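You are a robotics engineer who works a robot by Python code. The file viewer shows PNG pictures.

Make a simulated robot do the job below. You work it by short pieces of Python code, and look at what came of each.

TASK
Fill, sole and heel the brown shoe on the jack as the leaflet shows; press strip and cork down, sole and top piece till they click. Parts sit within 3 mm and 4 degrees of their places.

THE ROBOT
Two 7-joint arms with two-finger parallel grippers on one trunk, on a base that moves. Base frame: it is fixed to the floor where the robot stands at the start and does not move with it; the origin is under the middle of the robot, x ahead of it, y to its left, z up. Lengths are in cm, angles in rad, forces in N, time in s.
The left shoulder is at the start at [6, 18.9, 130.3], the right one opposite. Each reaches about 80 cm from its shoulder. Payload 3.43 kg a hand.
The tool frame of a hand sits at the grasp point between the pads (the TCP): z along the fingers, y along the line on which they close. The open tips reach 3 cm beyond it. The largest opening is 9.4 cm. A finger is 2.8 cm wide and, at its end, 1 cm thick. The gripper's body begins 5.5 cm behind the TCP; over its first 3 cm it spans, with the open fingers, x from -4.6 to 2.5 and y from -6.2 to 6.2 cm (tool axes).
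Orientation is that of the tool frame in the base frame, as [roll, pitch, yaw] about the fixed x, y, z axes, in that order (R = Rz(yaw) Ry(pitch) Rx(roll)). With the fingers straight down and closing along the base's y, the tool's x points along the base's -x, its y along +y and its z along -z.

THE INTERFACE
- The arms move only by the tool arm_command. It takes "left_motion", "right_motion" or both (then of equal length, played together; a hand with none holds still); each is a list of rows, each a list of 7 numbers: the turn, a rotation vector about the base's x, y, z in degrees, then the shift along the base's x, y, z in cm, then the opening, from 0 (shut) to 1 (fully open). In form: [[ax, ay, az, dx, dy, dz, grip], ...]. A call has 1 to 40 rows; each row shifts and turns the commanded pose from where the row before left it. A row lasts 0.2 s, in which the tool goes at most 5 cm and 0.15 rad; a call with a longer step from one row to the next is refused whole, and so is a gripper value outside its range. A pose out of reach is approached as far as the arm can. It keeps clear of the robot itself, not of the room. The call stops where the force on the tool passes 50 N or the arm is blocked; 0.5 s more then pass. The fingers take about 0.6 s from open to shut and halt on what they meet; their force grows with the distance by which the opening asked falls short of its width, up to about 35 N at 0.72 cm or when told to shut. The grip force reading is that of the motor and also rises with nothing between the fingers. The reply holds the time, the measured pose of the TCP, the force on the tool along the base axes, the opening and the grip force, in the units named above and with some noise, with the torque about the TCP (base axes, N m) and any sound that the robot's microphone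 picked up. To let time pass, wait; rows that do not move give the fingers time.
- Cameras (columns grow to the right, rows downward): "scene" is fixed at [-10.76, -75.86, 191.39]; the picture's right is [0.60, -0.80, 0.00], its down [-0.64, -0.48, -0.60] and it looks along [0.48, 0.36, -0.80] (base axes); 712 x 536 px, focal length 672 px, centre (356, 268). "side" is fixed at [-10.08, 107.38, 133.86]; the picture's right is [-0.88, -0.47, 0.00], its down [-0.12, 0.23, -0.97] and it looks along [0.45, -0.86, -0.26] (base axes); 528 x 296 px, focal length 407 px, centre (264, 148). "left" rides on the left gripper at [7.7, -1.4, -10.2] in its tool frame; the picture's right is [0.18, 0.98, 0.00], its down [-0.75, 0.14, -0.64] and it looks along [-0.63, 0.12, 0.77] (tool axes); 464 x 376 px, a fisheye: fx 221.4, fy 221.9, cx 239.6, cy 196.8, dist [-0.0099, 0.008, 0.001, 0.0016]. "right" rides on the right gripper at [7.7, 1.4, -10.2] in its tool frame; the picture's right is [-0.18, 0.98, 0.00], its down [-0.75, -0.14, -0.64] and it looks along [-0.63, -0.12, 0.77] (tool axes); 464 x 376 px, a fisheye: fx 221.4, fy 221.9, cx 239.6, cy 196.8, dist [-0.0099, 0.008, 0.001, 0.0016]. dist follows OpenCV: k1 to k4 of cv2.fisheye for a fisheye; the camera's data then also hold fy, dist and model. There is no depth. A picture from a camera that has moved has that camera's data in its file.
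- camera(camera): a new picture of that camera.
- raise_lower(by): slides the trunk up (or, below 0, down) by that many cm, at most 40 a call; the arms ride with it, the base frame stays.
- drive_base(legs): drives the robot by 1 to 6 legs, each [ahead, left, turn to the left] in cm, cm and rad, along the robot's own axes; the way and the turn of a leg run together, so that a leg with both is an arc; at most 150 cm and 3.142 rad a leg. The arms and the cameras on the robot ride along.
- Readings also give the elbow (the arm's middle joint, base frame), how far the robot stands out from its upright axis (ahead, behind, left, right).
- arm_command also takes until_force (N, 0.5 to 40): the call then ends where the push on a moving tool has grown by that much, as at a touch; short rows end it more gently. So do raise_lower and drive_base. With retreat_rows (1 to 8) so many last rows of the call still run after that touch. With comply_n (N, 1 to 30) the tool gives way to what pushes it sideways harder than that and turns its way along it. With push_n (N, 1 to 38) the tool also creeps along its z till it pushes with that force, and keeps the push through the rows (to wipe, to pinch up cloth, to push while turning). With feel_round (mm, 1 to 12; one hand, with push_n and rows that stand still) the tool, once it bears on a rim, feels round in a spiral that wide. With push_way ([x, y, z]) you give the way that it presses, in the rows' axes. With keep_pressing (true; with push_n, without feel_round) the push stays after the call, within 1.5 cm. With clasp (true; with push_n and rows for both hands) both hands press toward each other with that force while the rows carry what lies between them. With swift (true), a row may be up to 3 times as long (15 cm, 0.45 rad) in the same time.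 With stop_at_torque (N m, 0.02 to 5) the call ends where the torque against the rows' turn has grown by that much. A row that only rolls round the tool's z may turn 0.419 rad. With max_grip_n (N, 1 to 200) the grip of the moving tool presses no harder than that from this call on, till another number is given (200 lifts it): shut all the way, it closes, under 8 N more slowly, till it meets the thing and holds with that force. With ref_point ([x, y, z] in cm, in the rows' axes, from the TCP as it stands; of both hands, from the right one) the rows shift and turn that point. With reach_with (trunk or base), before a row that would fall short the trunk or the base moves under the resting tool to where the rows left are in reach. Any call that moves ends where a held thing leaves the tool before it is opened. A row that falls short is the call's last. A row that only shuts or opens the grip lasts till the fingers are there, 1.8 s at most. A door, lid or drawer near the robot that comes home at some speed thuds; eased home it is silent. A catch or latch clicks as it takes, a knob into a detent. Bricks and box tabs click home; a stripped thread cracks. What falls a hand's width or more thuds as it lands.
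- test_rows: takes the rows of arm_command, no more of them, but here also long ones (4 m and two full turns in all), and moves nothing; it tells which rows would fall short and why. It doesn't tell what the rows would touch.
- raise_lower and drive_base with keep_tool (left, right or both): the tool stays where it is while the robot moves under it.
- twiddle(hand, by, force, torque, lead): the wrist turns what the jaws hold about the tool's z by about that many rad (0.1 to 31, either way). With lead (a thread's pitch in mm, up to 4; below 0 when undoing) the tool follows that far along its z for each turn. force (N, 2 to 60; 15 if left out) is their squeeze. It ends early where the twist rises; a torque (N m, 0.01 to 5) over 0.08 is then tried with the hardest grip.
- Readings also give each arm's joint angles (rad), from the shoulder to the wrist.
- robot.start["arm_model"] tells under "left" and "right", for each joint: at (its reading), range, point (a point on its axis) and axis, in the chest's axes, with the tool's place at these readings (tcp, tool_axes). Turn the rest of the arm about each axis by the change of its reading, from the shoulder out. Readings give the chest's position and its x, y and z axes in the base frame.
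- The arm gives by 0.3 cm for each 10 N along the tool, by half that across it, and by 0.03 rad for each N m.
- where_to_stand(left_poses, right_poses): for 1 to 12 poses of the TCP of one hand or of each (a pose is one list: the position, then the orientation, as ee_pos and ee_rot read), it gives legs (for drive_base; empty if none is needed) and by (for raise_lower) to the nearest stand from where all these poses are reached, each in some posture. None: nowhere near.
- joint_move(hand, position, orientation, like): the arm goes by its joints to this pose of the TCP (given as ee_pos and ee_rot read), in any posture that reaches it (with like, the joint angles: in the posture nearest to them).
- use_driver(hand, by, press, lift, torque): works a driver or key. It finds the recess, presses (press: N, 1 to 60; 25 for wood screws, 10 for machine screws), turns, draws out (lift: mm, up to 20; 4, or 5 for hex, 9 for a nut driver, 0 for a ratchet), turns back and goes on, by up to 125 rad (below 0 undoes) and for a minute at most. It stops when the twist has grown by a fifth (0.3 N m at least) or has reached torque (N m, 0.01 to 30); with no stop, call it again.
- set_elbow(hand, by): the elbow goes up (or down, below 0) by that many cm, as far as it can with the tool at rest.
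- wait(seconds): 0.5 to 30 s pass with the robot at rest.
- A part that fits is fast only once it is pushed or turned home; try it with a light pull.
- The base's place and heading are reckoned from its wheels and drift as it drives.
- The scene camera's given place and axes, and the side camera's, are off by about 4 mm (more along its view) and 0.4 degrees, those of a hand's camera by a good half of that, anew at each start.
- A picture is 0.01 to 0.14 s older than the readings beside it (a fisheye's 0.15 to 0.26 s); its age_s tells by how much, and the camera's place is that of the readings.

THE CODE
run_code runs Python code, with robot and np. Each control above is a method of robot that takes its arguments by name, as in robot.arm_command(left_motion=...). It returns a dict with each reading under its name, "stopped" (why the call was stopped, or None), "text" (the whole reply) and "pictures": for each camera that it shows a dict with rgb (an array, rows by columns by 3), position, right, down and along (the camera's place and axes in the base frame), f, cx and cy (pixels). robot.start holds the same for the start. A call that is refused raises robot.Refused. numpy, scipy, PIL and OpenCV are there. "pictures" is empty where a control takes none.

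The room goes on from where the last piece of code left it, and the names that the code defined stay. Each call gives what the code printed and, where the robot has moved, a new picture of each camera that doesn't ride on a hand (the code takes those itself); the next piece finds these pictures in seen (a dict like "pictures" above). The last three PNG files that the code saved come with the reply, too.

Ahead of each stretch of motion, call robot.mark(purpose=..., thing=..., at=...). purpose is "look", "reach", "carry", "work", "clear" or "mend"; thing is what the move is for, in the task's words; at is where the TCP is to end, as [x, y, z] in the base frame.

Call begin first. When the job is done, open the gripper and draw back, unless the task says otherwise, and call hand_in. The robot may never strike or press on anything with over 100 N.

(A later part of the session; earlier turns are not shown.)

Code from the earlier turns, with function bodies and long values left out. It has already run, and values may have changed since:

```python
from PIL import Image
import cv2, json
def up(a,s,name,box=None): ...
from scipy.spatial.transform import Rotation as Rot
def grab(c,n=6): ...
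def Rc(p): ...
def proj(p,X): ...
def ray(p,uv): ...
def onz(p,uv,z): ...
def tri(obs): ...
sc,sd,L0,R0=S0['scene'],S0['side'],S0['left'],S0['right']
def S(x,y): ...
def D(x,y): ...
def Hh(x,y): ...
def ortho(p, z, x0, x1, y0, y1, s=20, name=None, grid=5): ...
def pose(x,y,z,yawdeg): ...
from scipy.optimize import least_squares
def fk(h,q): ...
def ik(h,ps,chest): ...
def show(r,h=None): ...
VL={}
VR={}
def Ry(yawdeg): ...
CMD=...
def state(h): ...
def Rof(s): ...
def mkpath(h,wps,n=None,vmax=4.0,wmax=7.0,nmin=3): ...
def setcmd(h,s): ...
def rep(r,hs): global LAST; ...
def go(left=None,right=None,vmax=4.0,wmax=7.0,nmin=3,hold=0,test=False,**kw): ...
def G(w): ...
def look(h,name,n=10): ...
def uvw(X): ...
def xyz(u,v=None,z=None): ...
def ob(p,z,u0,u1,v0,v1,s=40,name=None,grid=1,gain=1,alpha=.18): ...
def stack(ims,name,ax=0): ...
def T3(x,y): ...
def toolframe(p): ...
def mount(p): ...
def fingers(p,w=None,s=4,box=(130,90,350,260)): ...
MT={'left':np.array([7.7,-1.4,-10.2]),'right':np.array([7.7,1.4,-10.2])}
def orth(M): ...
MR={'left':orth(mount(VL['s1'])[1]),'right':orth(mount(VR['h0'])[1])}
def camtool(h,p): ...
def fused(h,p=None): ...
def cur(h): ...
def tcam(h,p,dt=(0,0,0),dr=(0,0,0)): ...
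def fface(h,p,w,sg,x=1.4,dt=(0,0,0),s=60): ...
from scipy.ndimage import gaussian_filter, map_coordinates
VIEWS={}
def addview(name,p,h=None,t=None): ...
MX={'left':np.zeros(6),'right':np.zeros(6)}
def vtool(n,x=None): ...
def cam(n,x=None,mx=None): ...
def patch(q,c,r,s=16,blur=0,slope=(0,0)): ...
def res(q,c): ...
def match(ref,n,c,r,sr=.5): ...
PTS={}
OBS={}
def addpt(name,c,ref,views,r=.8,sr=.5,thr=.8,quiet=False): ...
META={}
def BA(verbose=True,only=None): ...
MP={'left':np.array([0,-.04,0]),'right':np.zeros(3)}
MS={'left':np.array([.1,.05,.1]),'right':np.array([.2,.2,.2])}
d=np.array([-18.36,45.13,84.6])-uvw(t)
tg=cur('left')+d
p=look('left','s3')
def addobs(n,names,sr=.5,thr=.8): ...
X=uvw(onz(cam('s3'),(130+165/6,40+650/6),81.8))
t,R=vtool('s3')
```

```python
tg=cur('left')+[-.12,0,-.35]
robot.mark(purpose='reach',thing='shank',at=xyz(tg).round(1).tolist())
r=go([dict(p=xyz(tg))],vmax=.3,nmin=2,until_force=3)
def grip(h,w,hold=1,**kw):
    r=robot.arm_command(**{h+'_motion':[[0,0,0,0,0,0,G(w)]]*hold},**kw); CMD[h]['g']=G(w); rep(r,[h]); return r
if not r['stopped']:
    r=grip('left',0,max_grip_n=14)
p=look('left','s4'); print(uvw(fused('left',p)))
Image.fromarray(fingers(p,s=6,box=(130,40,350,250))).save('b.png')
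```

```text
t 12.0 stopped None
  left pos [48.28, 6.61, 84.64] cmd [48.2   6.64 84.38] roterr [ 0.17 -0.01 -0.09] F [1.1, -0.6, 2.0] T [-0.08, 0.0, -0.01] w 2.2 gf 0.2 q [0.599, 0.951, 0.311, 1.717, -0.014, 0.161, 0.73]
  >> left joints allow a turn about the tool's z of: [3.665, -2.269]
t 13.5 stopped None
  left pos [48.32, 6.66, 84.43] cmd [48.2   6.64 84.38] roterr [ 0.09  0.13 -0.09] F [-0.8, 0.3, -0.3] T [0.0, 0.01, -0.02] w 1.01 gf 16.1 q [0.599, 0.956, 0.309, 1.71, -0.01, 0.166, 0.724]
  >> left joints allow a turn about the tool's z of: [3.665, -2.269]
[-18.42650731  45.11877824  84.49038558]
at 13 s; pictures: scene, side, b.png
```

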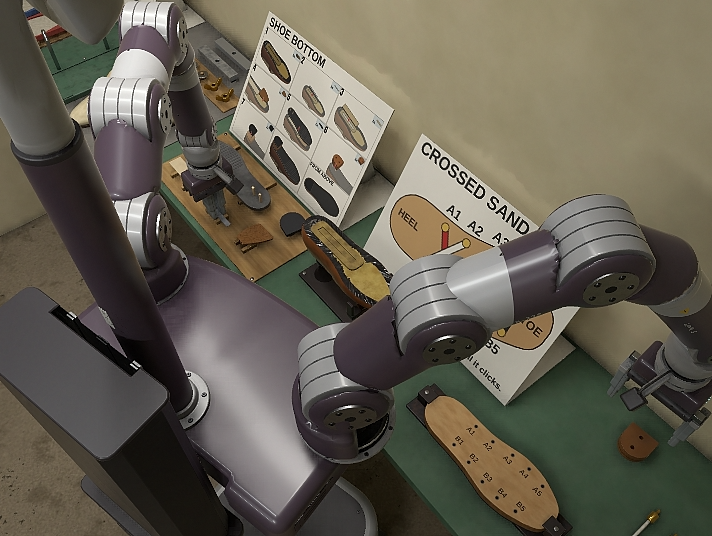

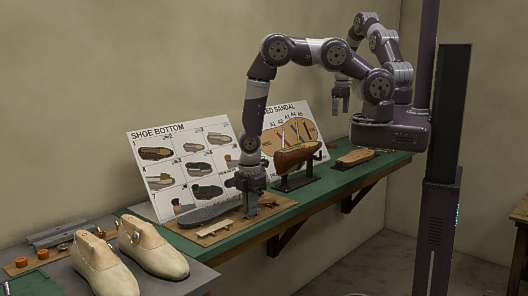

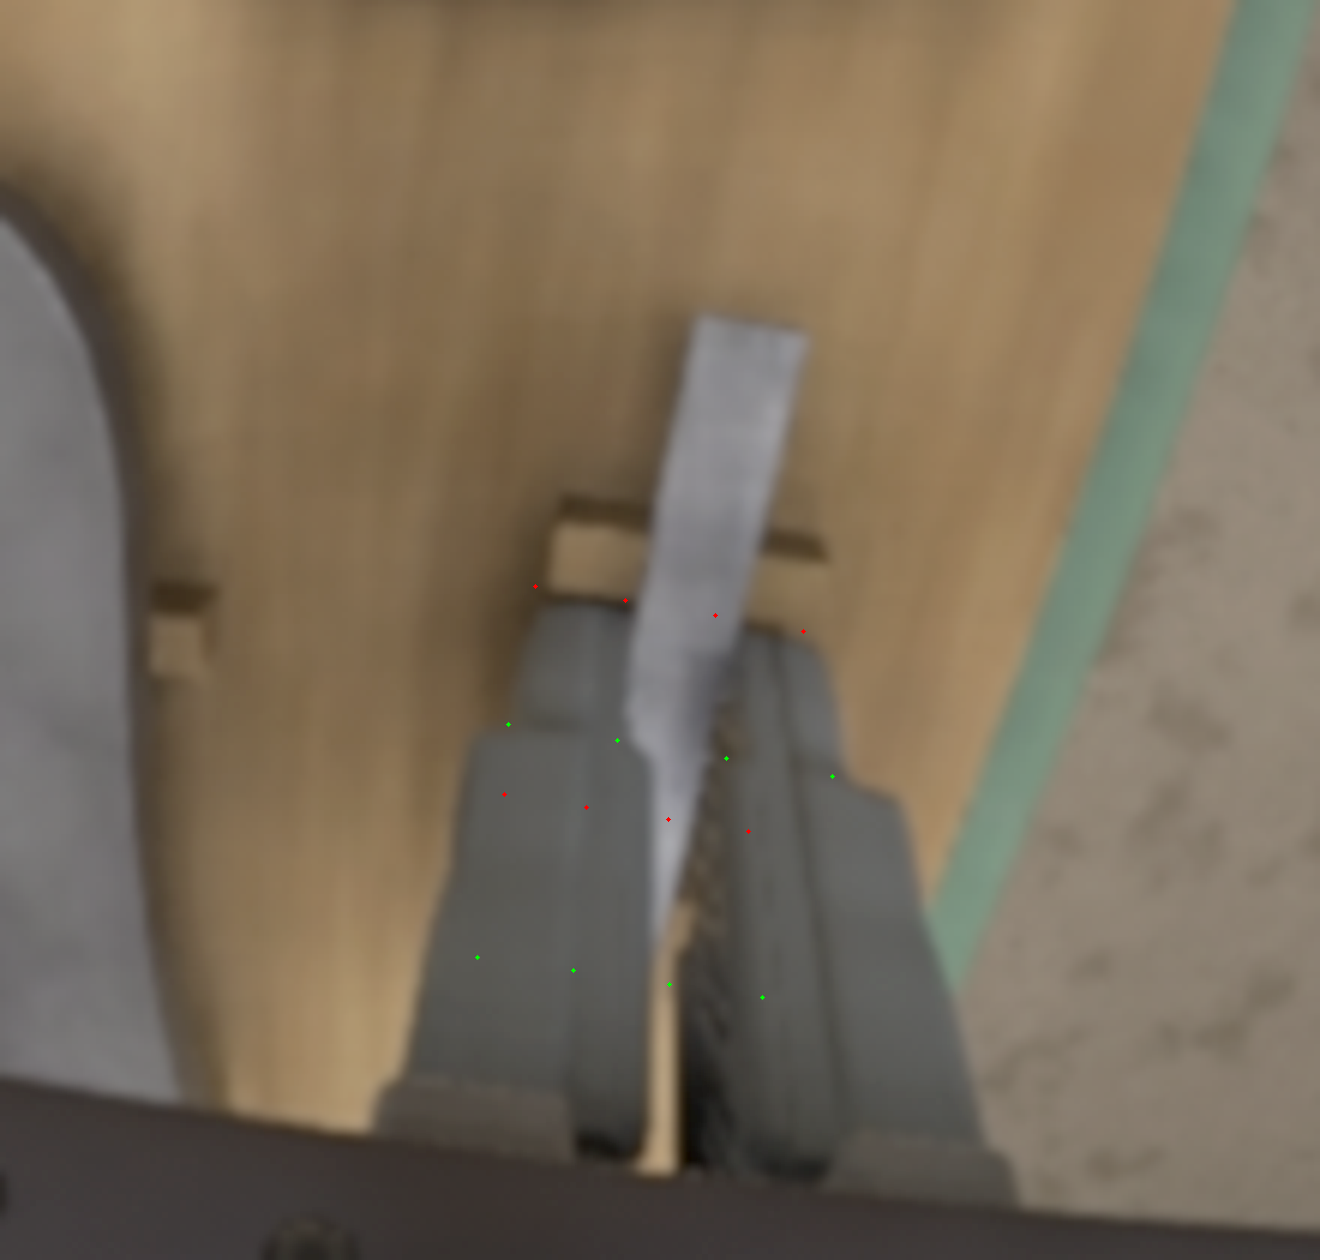

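```python
robot.mark(purpose='carry',thing='shank to the groove in the shoe',at=xyz(13.2,53.6,98).round(1).tolist())
c=cur('left')
r=go([dict(p=xyz(c+[0,0,2.5])),dict(p=xyz(-14,46.5,96)),dict(p=xyz(-5,49.5,102.5)),dict(p=xyz(5,52,104))],vmax=3.5)
p=look('left','k1'); up(p['rgb'],3,'a.png')
r=go([dict(p=xyz(11.5,53.4,103)),dict(p=xyz(13.2,53.6,101))],vmax=2.5)
p=look('left','k2'); up(p['rgb'],3,'b.png')
```

```text
t 16.3 stopped None
  left pos [49.35, -17.76, 104.13] cmd [ 49.15 -17.69 104.  ] roterr [ 0.2   0.1  -0.09] F [-0.9, 0.2, -0.1] T [-0.01, -0.01, 0.02] w 1.01 gf 15.6 q [-0.11, 0.323, 0.232, 2.115, -0.005, 0.473, 1.426]
  >> left joints allow a turn about the tool's z of: [4.363, -1.571]
t 17.9 stopped None
  left pos [48.9, -26.27, 100.93] cmd [ 48.68 -26.03 101.  ] roterr [ 0.09  0.13 -0.09] F [0.5, -0.2, -1.2] T [0.06, -0.01, -0.03] w 1.01 gf 15.7 q [-0.365, 0.421, 0.269, 2.046, -0.003, 0.408, 1.681]
  >> left joints allow a turn about the tool's z of: [4.712, -1.222]
at 18 s; pictures: scene, side, a.png, b.png
```

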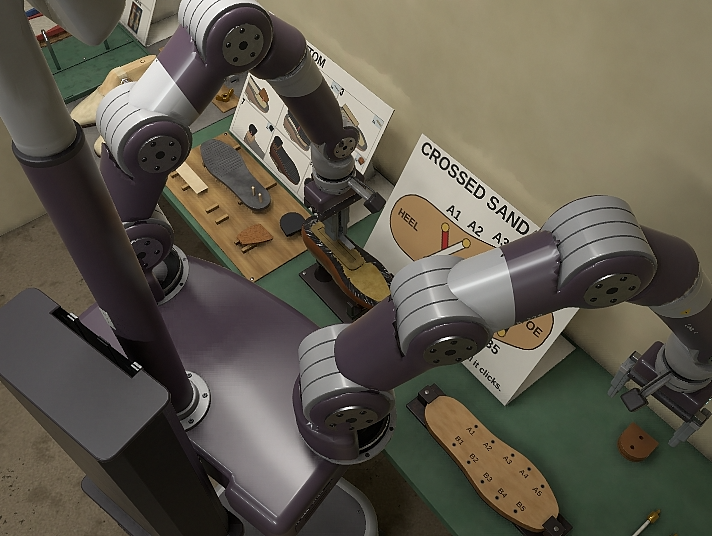

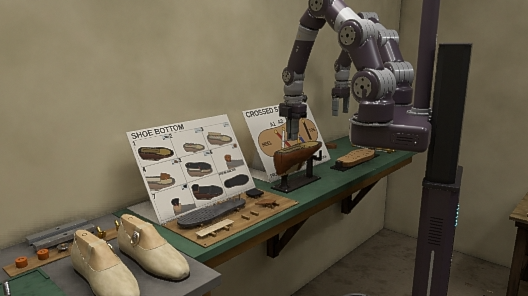

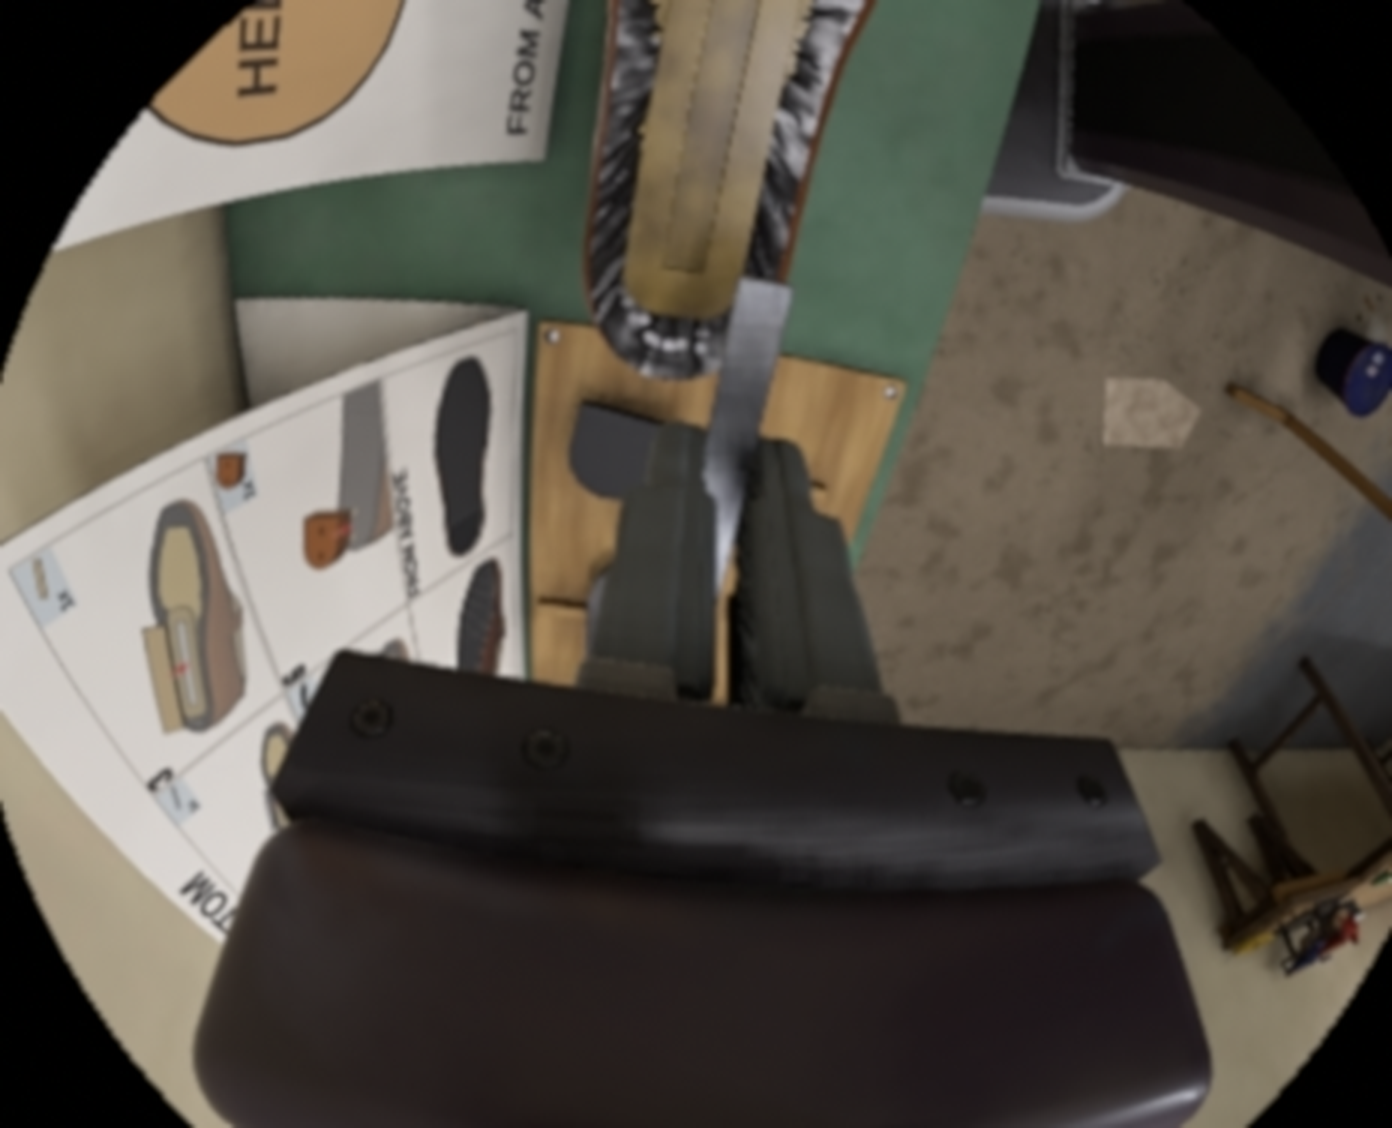

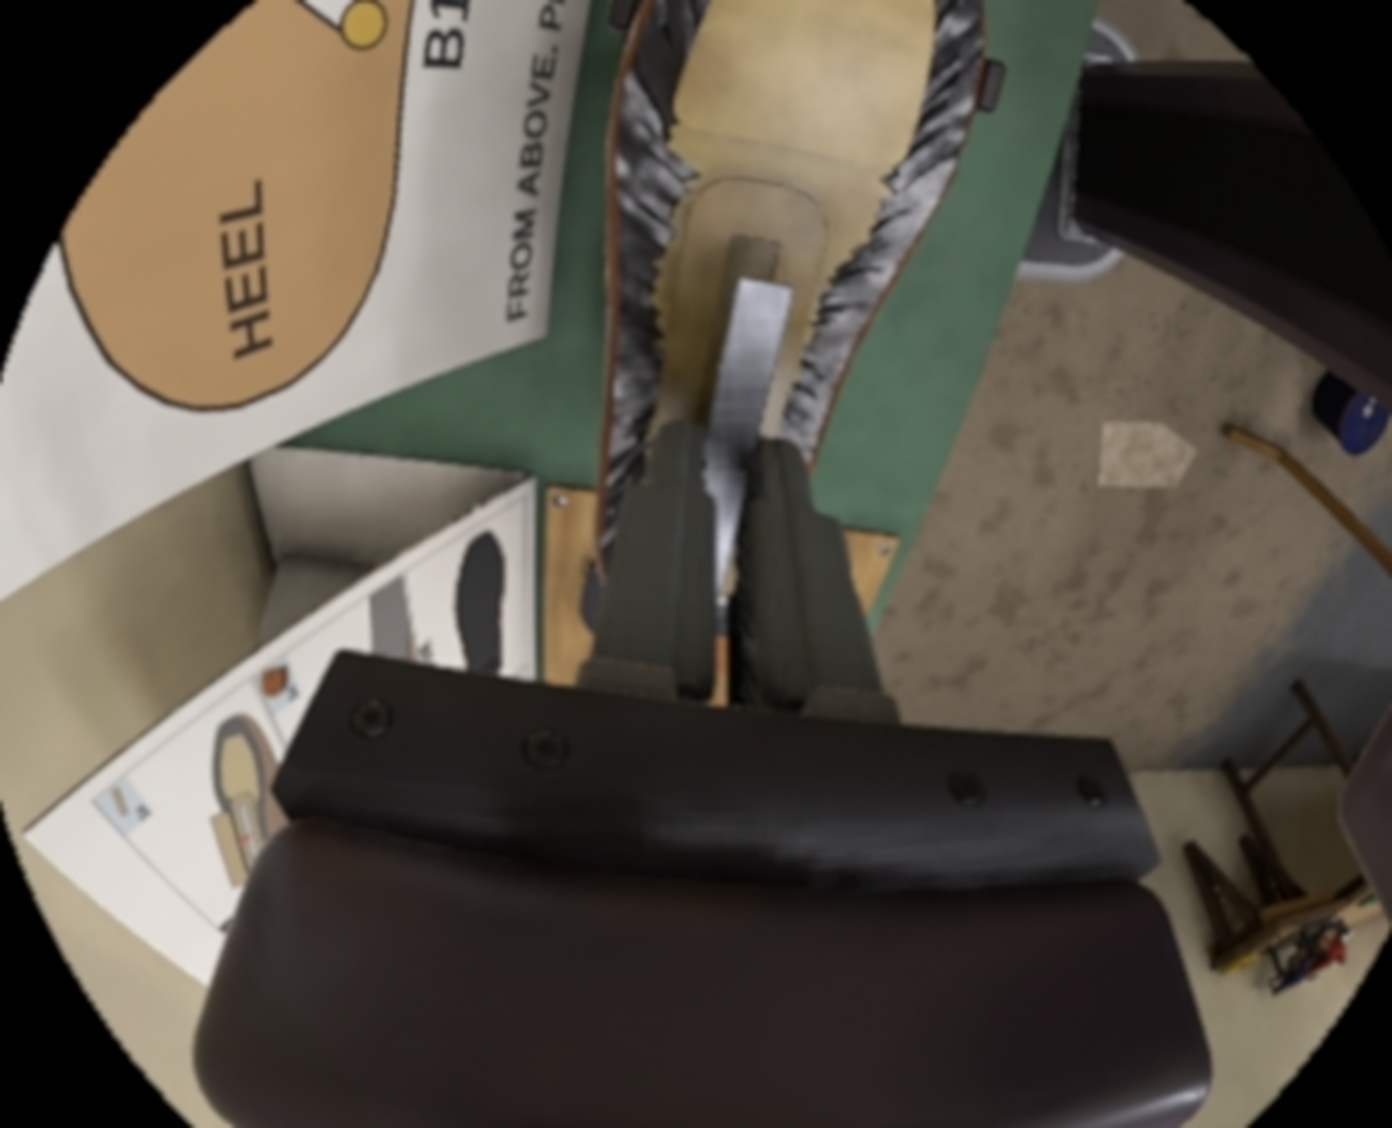

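```python
addview('k1',VL['k1'],'left'); addview('k2',VL['k2'],'left')
addobs('k1',['bs1'],sr=.8,thr=.6); addobs('k2',['bs1'],sr=.8,thr=.6)
X=uvw(onz(cam('k1'),T3(552,336),80.6)); addpt('bs2',X,'k1',['k2'],r=.7,thr=.6)
X=uvw(onz(cam('k1'),T3(684,270),94.3)); addpt('grH',X,'k1',['sc','re','rd'],r=1.0,thr=.4,sr=.6)
X=uvw(onz(cam('k2'),T3(757,185),94.3)); addpt('sbT',X,'k2',['sc','re','rd','e'],r=2.0,thr=.4,sr=.6)
X=uvw(onz(cam('k2'),T3(692,175),94.3)); addpt('notchF',X,'k2',['sc','re','rd','e'],r=1.0,thr=.5,sr=.6)
X=uvw(onz(cam('k2'),T3(886,183),94.3)); addpt('notchN',X,'k2',['sc','re','rd','e'],r=1.0,thr=.5,sr=.6)
X=uvw(onz(cam('k1'),T3(660,25),94.3)); addpt('mF',X+[-.3,0,0],'k1',['k2','sc','re'],r=.8,thr=.5,sr=.6)
X=uvw(onz(cam('k1'),T3(636,305),94.3)); addpt('hF',X,'k1',['sc','re','rd','e'],r=1.0,thr=.5,sr=.6)
X=uvw(onz(cam('k1'),T3(520,100),83)); 
BA(only=['k1','k2'])
stack([ob(cam(n),94.3,3,31,49.5,58,45,gain=1.3) for n in ('k1','k2','re','sc')],'a.png')
```

```text
k1 bs1:0.76
k2 bs1:0.66
bs2 k2:0.94
grH sc:0.40X re:0.50 rd:0.30X
sbT sc:0.52 re:0.60 rd:0.69X e:0.71
notchF sc:0.65 re:0.83 rd:0.85 e:0.89
notchN sc:0.61 re:0.68 rd:0.72 e:0.75
mF k2:0.87 sc:0.85 re:0.95
hF sc:0.54 re:0.64X rd:0.74 e:0.58
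mount {'left': array([-0.09, -0.02, -0.05, -0.32,  0.06,  0.01]), 'right': array([-0.17,  0.01,  0.2 , -0.08, -0.43, -0.06])}
{'k1': (0.17, [0.01, -0.03, 0.03, 0.02, 0.02, 0.02]), 'k2': (0.38, [-0.04, -0.01, 0.04, 0.0, -0.02, -0.06])}
bs1 [ 0.49 41.48 80.41] +- 0.15 n 6 maxres (1.1, 'k2')
bs2 [ 0.6  60.22 80.71] +- 0.33 n 2 maxres (0.0, 'k2')
grH [ 8.34 53.76 94.99] +- 0.17 n 2 maxres (0.1, 're')
sbT [19.7  54.04 94.58] +- 0.14 n 4 maxres (0.7, 're')
notchF [19.67 55.61 94.48] +- 0.14 n 5 maxres (1.4, 'rd')
notchN [20.49 50.91 94.38] +- 0.13 n 5 maxres (1.1, 're')
mF [15.18 55.68 94.5 ] +- 0.14 n 4 maxres (0.2, 're')
hF [ 6.89 55.01 94.42] +- 0.14 n 4 maxres (0.4, 'rd')
at 18 s; pictures: a.png
```

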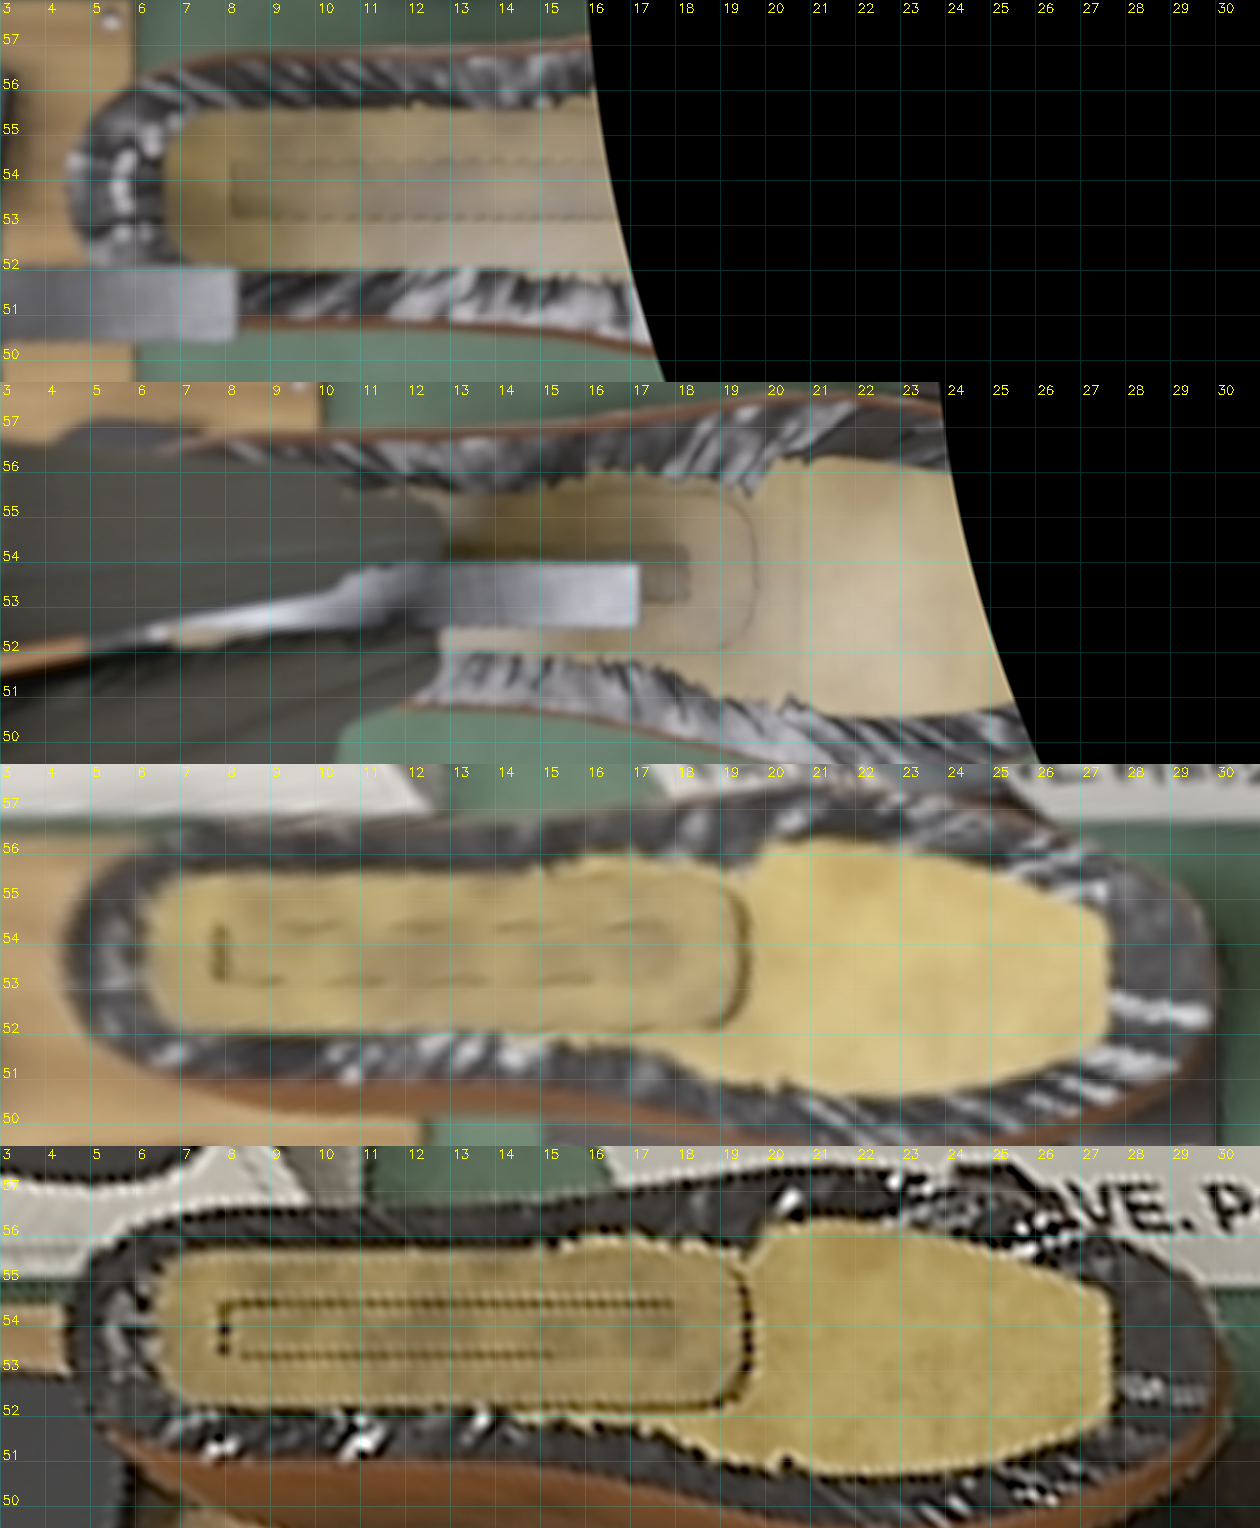

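```python
def ot(n,z,x0,x1,y0,y1,s=80,grid=1,gain=1.2):
    # tool-frame ortho; right=+x, up=-y (as seen from above)
    q=cam(n); t,R=vtool(n)
    xs=x0+(np.arange(int(round((x1-x0)*s)))+.5)/s; ys=y0+(np.arange(int(round((y1-y0)*s)))+.5)/s
    Xm,Ym=np.meshgrid(xs,ys); Zm=z(Xm,Ym) if callable(z) else np.full_like(Xm,z)
    uv=proj(q,t+np.stack([Xm,Ym,Zm],-1)@R.T).astype(np.float32)
    im=cv2.remap(q['rgb'],uv[...,0],uv[...,1],cv2.INTER_CUBIC); im=np.ascontiguousarray((255*(im/255.)**(1/gain)).astype(np.uint8))
    if not grid: return im
    ov=im.copy()
    for y in np.arange(np.ceil(y0/grid)*grid,y1,grid): r=int(round((y-y0)*s)); cv2.line(ov,(0,r),(im.shape[1],r),(0,255,255),1)
    for x in np.arange(np.ceil(x0/grid)*grid,x1,grid): c=int(round((x-x0)*s)); cv2.line(ov,(c,0),(c,im.shape[0]),(0,255,255),1)
    im=cv2.addWeighted(im,.8,ov,.2,0)
    for y in np.arange(np.ceil(y0/grid)*grid,y1,grid): cv2.putText(im,'%g'%y,(2,int((y-y0)*s)-2),0,.42,(255,255,0),1)
    for x in np.arange(np.ceil(x0/grid)*grid,x1,grid): cv2.putText(im,'%g'%x,(int((x-x0)*s)+2,12),0,.42,(255,255,0),1)
    return im
addview('s4',VL['s4'],'left')
t,R=vtool('k2'); print(uvw(t),cur('left'))
stack([ot('s4',2.65,-4,9,-2.5,2.5,100),ot('k2',2.65,-4,9,-2.5,2.5,100),ot('k2',t[2]-94.55,-4,9,-2.5,2.5,100)],'a.png')
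```

```text
[ 13.31010327  53.86412494 101.02452463] [ 13.2  53.6 101. ]
at 18 s; pictures: a.png
```

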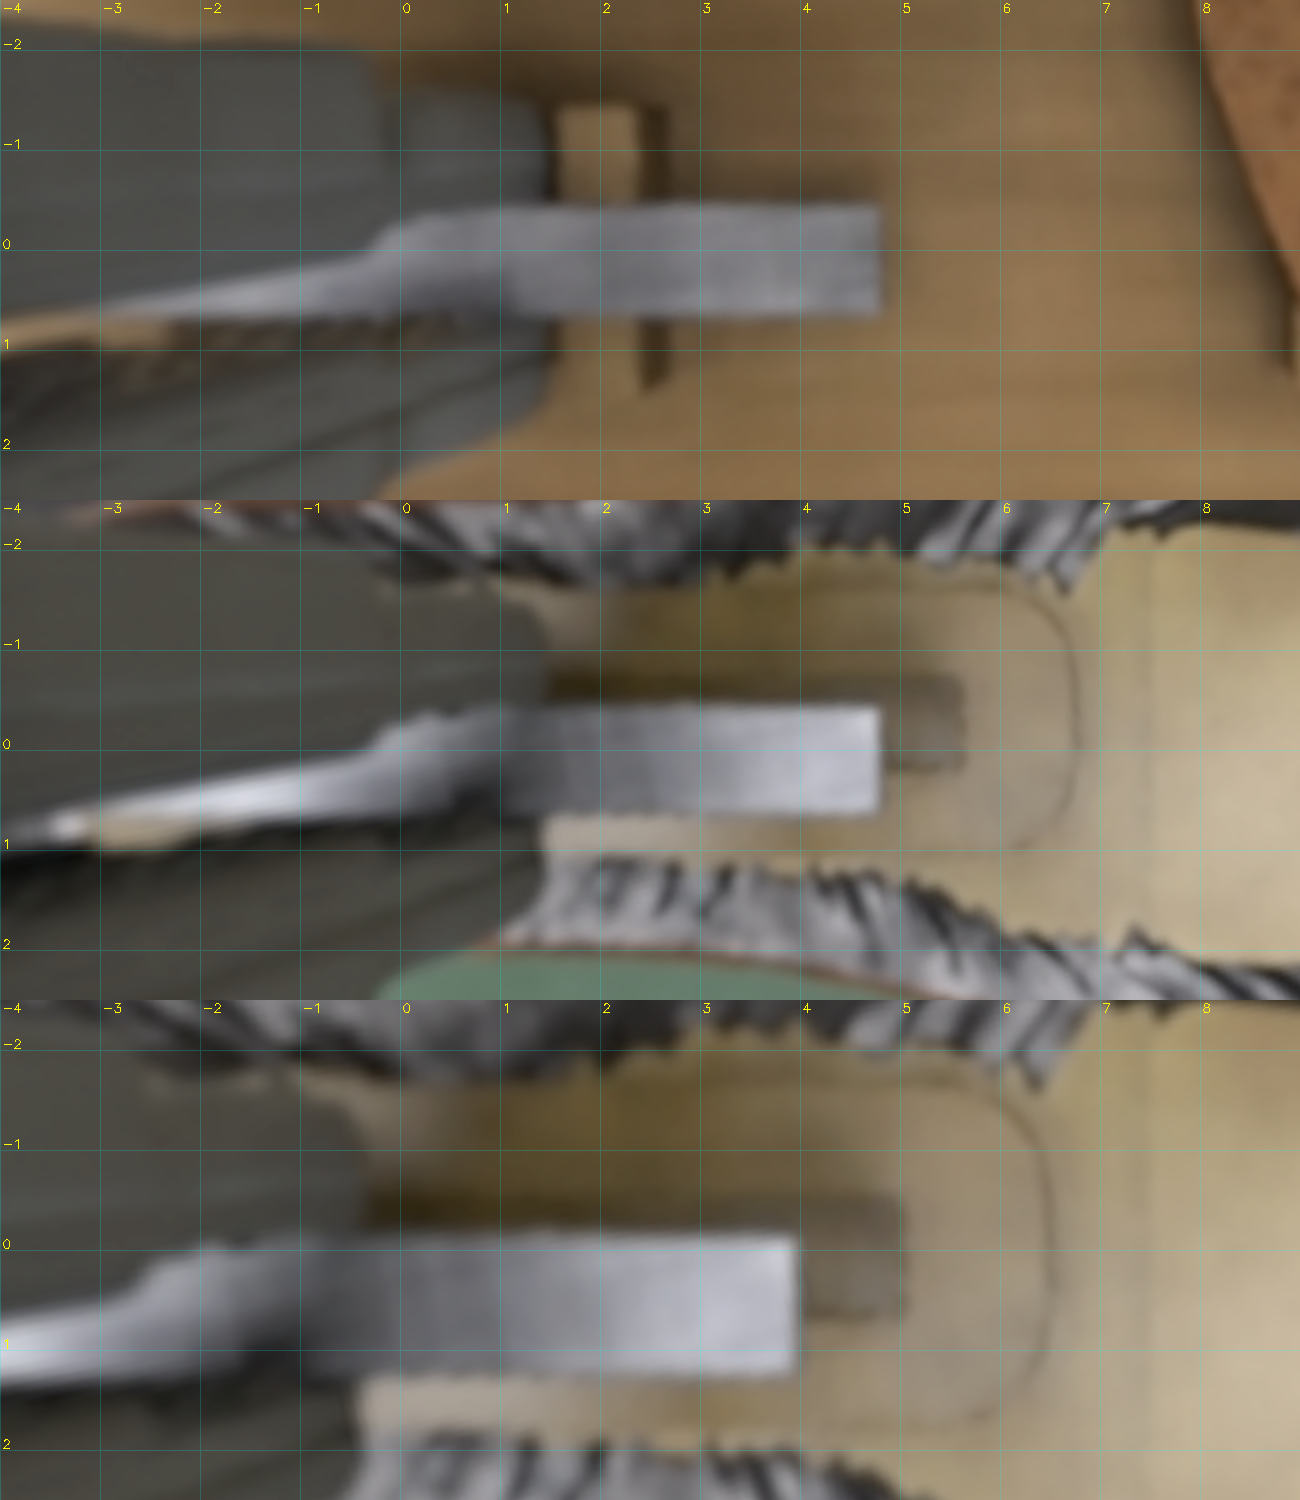

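```python
tg=cur('left')+[.17,.03,-2.8]
r=go([dict(p=xyz(tg))],vmax=1.2)
p=look('left','k3'); addview('k3',p,'left')
addobs('k3',['sbT','notchF','notchN'],thr=.6)
BA(only=['k3'])
t,R=vtool('k3'); print(uvw(t),cur('left'))
stack([ot('k3',t[2]-94.55,-2,10,-3,3,110)],'a.png')
```

```text
t 18.8 stopped None
  left pos [48.66, -26.25, 98.21] cmd [ 48.67 -26.2   98.2 ] roterr [ 0.09  0.13 -0.09] F [-0.1, 0.1, -1.1] T [0.0, 0.03, 0.0] w 1.01 gf 15.5 q [-0.368, 0.483, 0.307, 2.023, -0.003, 0.33, 1.682]
  >> left joints allow a turn about the tool's z of: [4.712, -1.222]
k3 sbT:0.89 notchF:0.97 notchN:0.94
mount {'left': array([-0.08, -0.02, -0.06, -0.35,  0.06,  0.1 ]), 'right': array([-0.13,  0.02,  0.23, -0.11, -0.4 , -0.01])}
{'k3': (1.76, [0.11, -0.02, 0.03, -0.01, -0.0, 0.02])}
sbT [19.79 53.95 94.63] +- 0.14 n 5 maxres (4.3, 'k3')
notchF [19.66 55.54 94.48] +- 0.14 n 6 maxres (1.5, 'rd')
notchN [20.44 50.86 94.3 ] +- 0.13 n 6 maxres (1.3, 'e')
[13.38126328 53.80270242 98.19262474] [13.37 53.63 98.2 ]
at 19 s; pictures: scene, side, a.png
```

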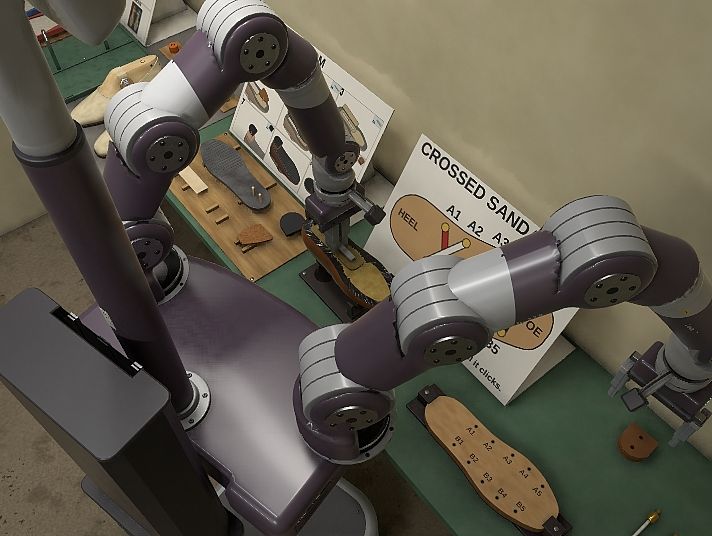

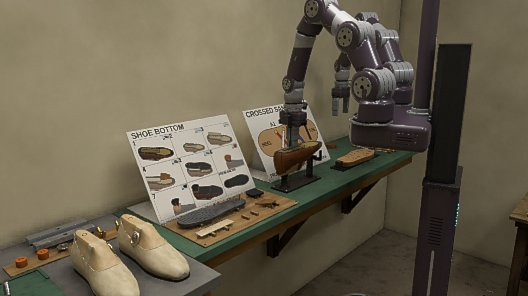

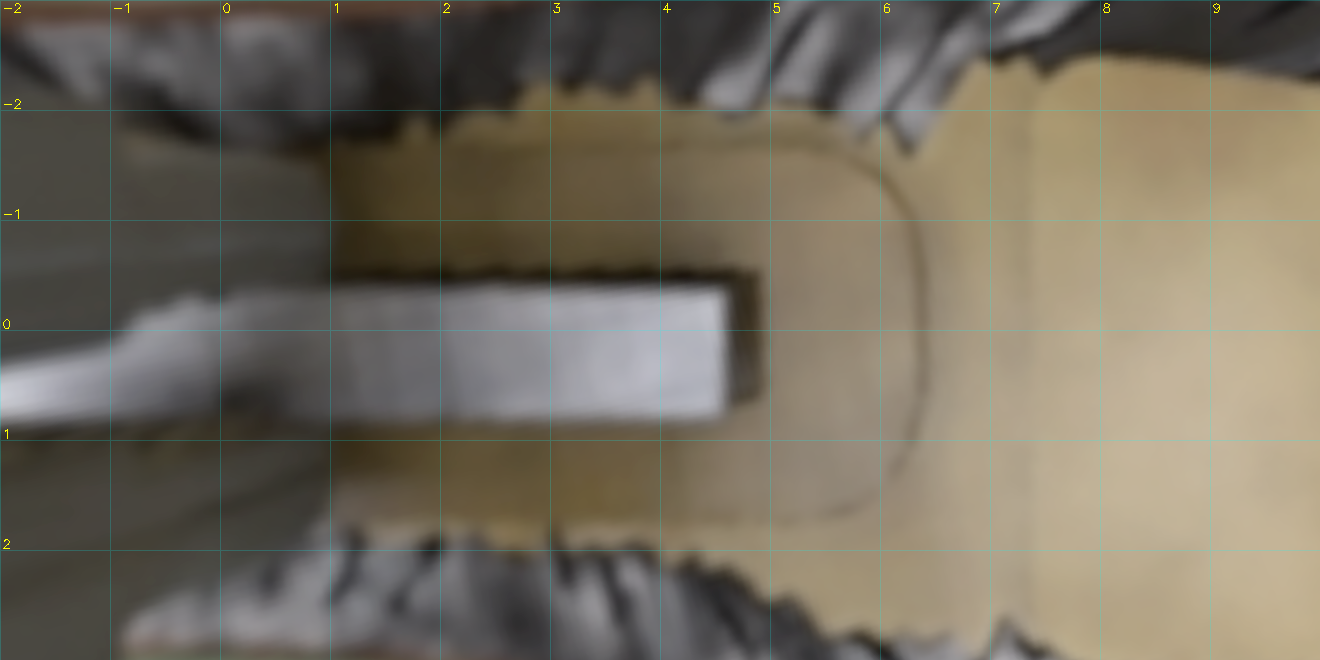

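```python
del OBS['sbT']
del PTS['sbT']
def touch(h,dist,step=.08,f=2.5,dirv=(0,0,-1),extra=None):
    n=int(round(dist/step)); d=np.array(dirv,float)*step
    r=robot.arm_command(**{h+'_motion':[[0,0,0,*d,CMD[h]['g']]]*n},until_force=f)
    if r['stopped']:
        pz=np.array(r[h+'_ee_pos']); dd=np.array(dirv,float); CMD[h]['p']=CMD[h]['p']+dd*((pz-CMD[h]['p'])@dd)
    else: CMD[h]['p']=CMD[h]['p']+d*n
    rep(r,[h]); return r
r=touch('left',1.1,step=.1,f=2.5)
p=look('left','k4'); addview('k4',p,'left'); t,R=vtool('k4'); print(uvw(t))
stack([ot('k4',3.0,-2,10,-3,3,110)],'a.png')
```

```text
t 21.0 stopped stopped in row 8 (left hand): the force on the tool changed by as much as was asked; the commanded pose now lies on the row's line, as far along as the tool got
  left pos [48.88, -26.26, 97.66] cmd [ 48.67 -26.2   97.66] roterr [ 0.09  0.13 -0.09] F [0.5, 0.5, -1.6] T [0.0, -0.02, -0.01] w 1.01 gf 16.2 q [-0.368, 0.497, 0.312, 2.014, -0.003, 0.318, 1.682]
  >> left joints allow a turn about the tool's z of: [4.712, -1.222]
  >> stopped in row 8 (left hand): the force on the tool changed by as much as was asked; the commanded pose now lies on the row's line, as far along as the tool got
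[13.38334113 53.83293108 97.64048203]
at 21 s; pictures: scene, side, a.png
```

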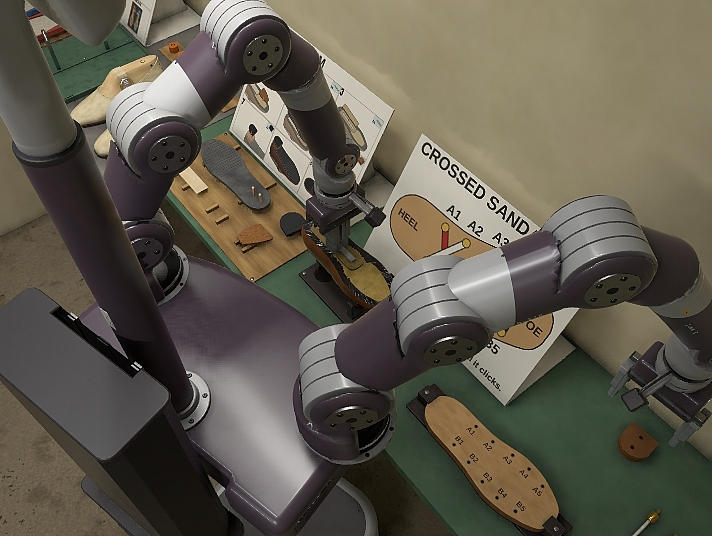

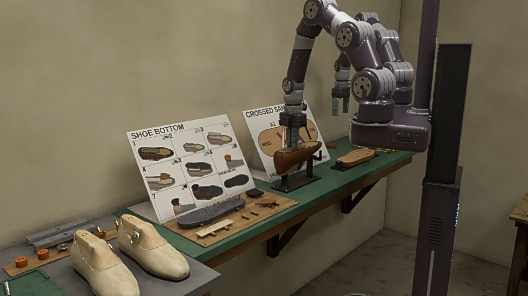

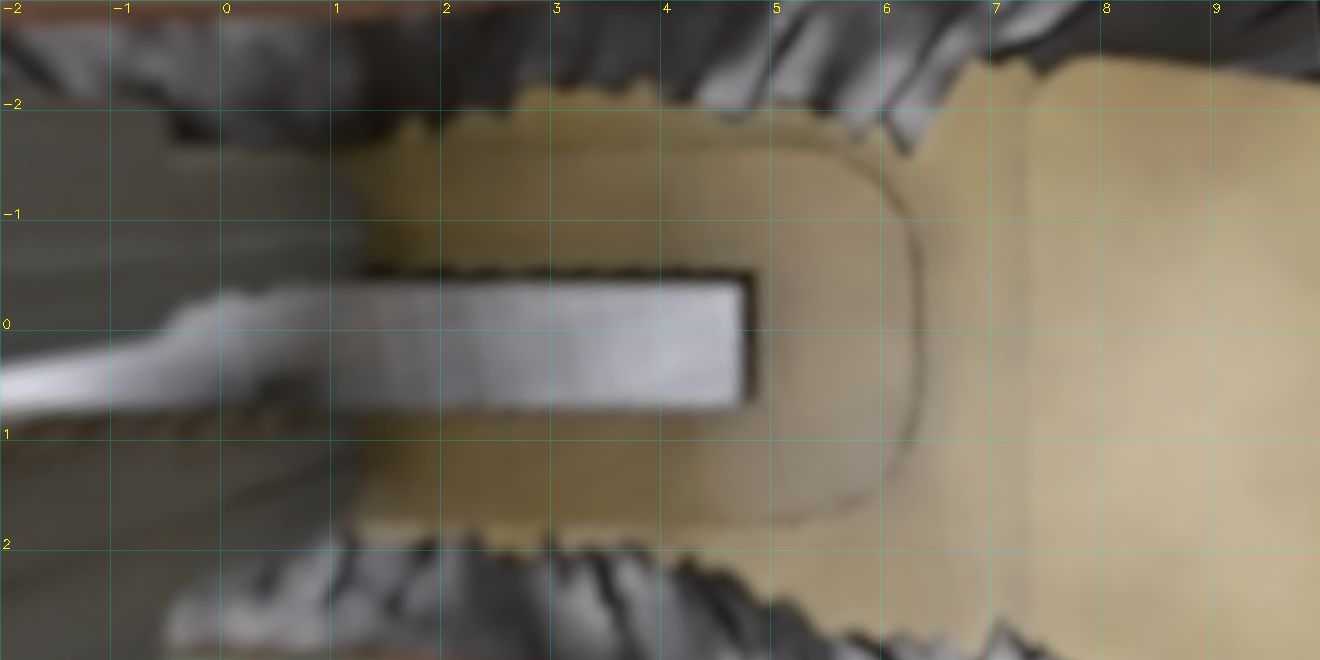

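```python
robot.mark(purpose='clear',thing='shank',at=xyz(cur('left')+[0,0,4]).round(1).tolist())
r=grip('left',1.55,hold=2)
p=look('left','k5'); addview('k5',p,'left')
r=go([dict(d=[0,0,1.0]),dict(d=xyz(-1.5,0,3.0),g=G(3.6))],vmax=2)
p=look('left','k6'); addview('k6',p,'left')
stack([ot('k5',3.05,-6,9,-3,3,85),ob(cam('k6'),94.6,6,21,50.8,56.8,85,gain=1.2)],'a.png')
```

```text
t 21.7 stopped None
  left pos [48.89, -26.47, 97.64] cmd [ 48.67 -26.2   97.66] roterr [ 0.09  0.13 -0.09] F [1.1, -0.2, 0.1] T [0.02, 0.01, 0.0] w 1.49 gf 0.0 q [-0.372, 0.497, 0.312, 2.014, -0.005, 0.319, 1.688]
  >> left joints allow a turn about the tool's z of: [4.712, -1.222]
t 22.8 stopped None
  left pos [49.14, -24.92, 101.68] cmd [ 49.04 -24.75 101.66] roterr [-0.02  0.16 -0.09] F [0.7, -0.4, 0.6] T [-0.01, -0.01, 0.01] w 3.63 gf 0.0 q [-0.326, 0.401, 0.269, 2.047, 0.003, 0.422, 1.637]
  >> left joints allow a turn about the tool's z of: [4.538, -1.222]
at 23 s; pictures: scene, side, a.png
```

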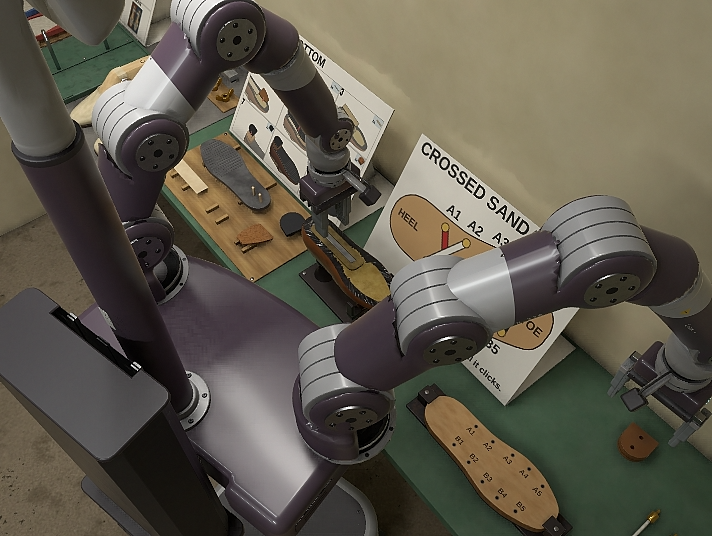

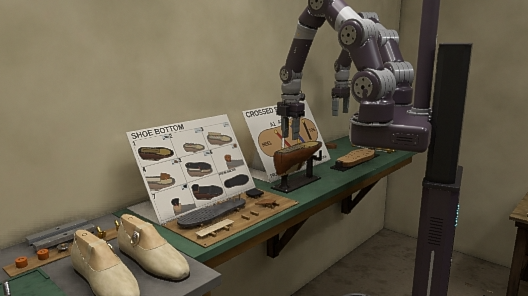

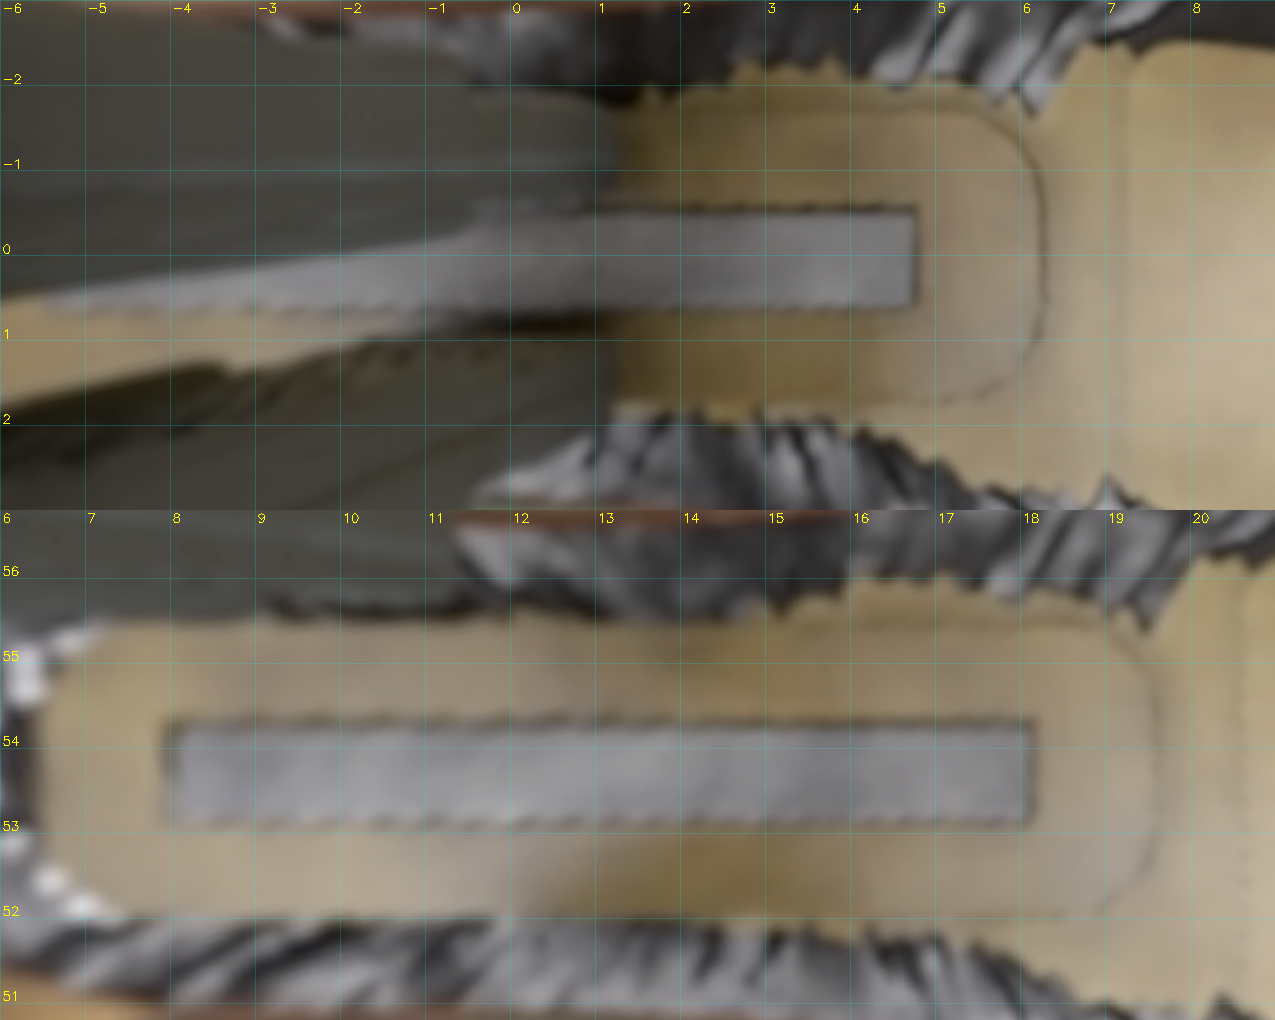

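```python
addobs('k6',['notchF','notchN','mF'],thr=.6); addobs('k5',['notchF','notchN'],thr=.6); addobs('k4',['notchF','notchN'],thr=.6)
BA(only=['k6'])
sc2=grab('scene',10); VIEWS['sc']['p2']=sc2
def scam(p): q=cam('sc'); q['rgb']=p['rgb']; return q
stack([ob(q,82.0,-41,-22,41,50,60) for q in (cam('s1'),cam('sc'))],'a.png')
TL=np.array([84.3,19.43,107.0])+[0.1,0.3,-.4]; TR=np.array([73.92,-21.16,107.0])+[0.1,0.3,-.4]; BL=np.array([69.78,23.13,81.1])+[0.1,0.3,-.4]
def leaf(q,a0=0,a1=1,b0=0,b1=1,s=34):
    W=int(42*(a1-a0)*s); H=int(30*(b1-b0)*s); A,B=np.meshgrid(np.linspace(a0,a1,W),np.linspace(b0,b1,H))
    uv=proj(q,TL+A[...,None]*(TR-TL)+B[...,None]*(BL-TL)).astype(np.float32)
    return cv2.remap(q['rgb'],uv[...,0],uv[...,1],cv2.INTER_CUBIC)
Image.fromarray(leaf(cam('s1'))).save('b.png'); Image.fromarray(leaf(cam('k1'))).save('c.png')
```

```text
k6 notchF:0.89 notchN:0.92 mF:0.86
k5 notchF:0.96 notchN:0.91
k4 notchF:0.96 notchN:0.91
mount {'left': array([-0.09, -0.02, -0.04, -0.35,  0.05,  0.04]), 'right': array([-0.2 ,  0.05,  0.17, -0.09, -0.39, -0.1 ])}
{'k6': (0.17, [-0.03, -0.12, -0.04, -0.02, 0.01, -0.01])}
notchF [19.62 55.55 94.53] +- 0.13 n 9 maxres (1.5, 'rd')
notchN [20.4  50.9  94.36] +- 0.12 n 9 maxres (1.2, 'e')
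mF [15.12 55.64 94.57] +- 0.13 n 5 maxres (0.4, 'k6')
at 23 s; pictures: a.png, b.png, c.png
```

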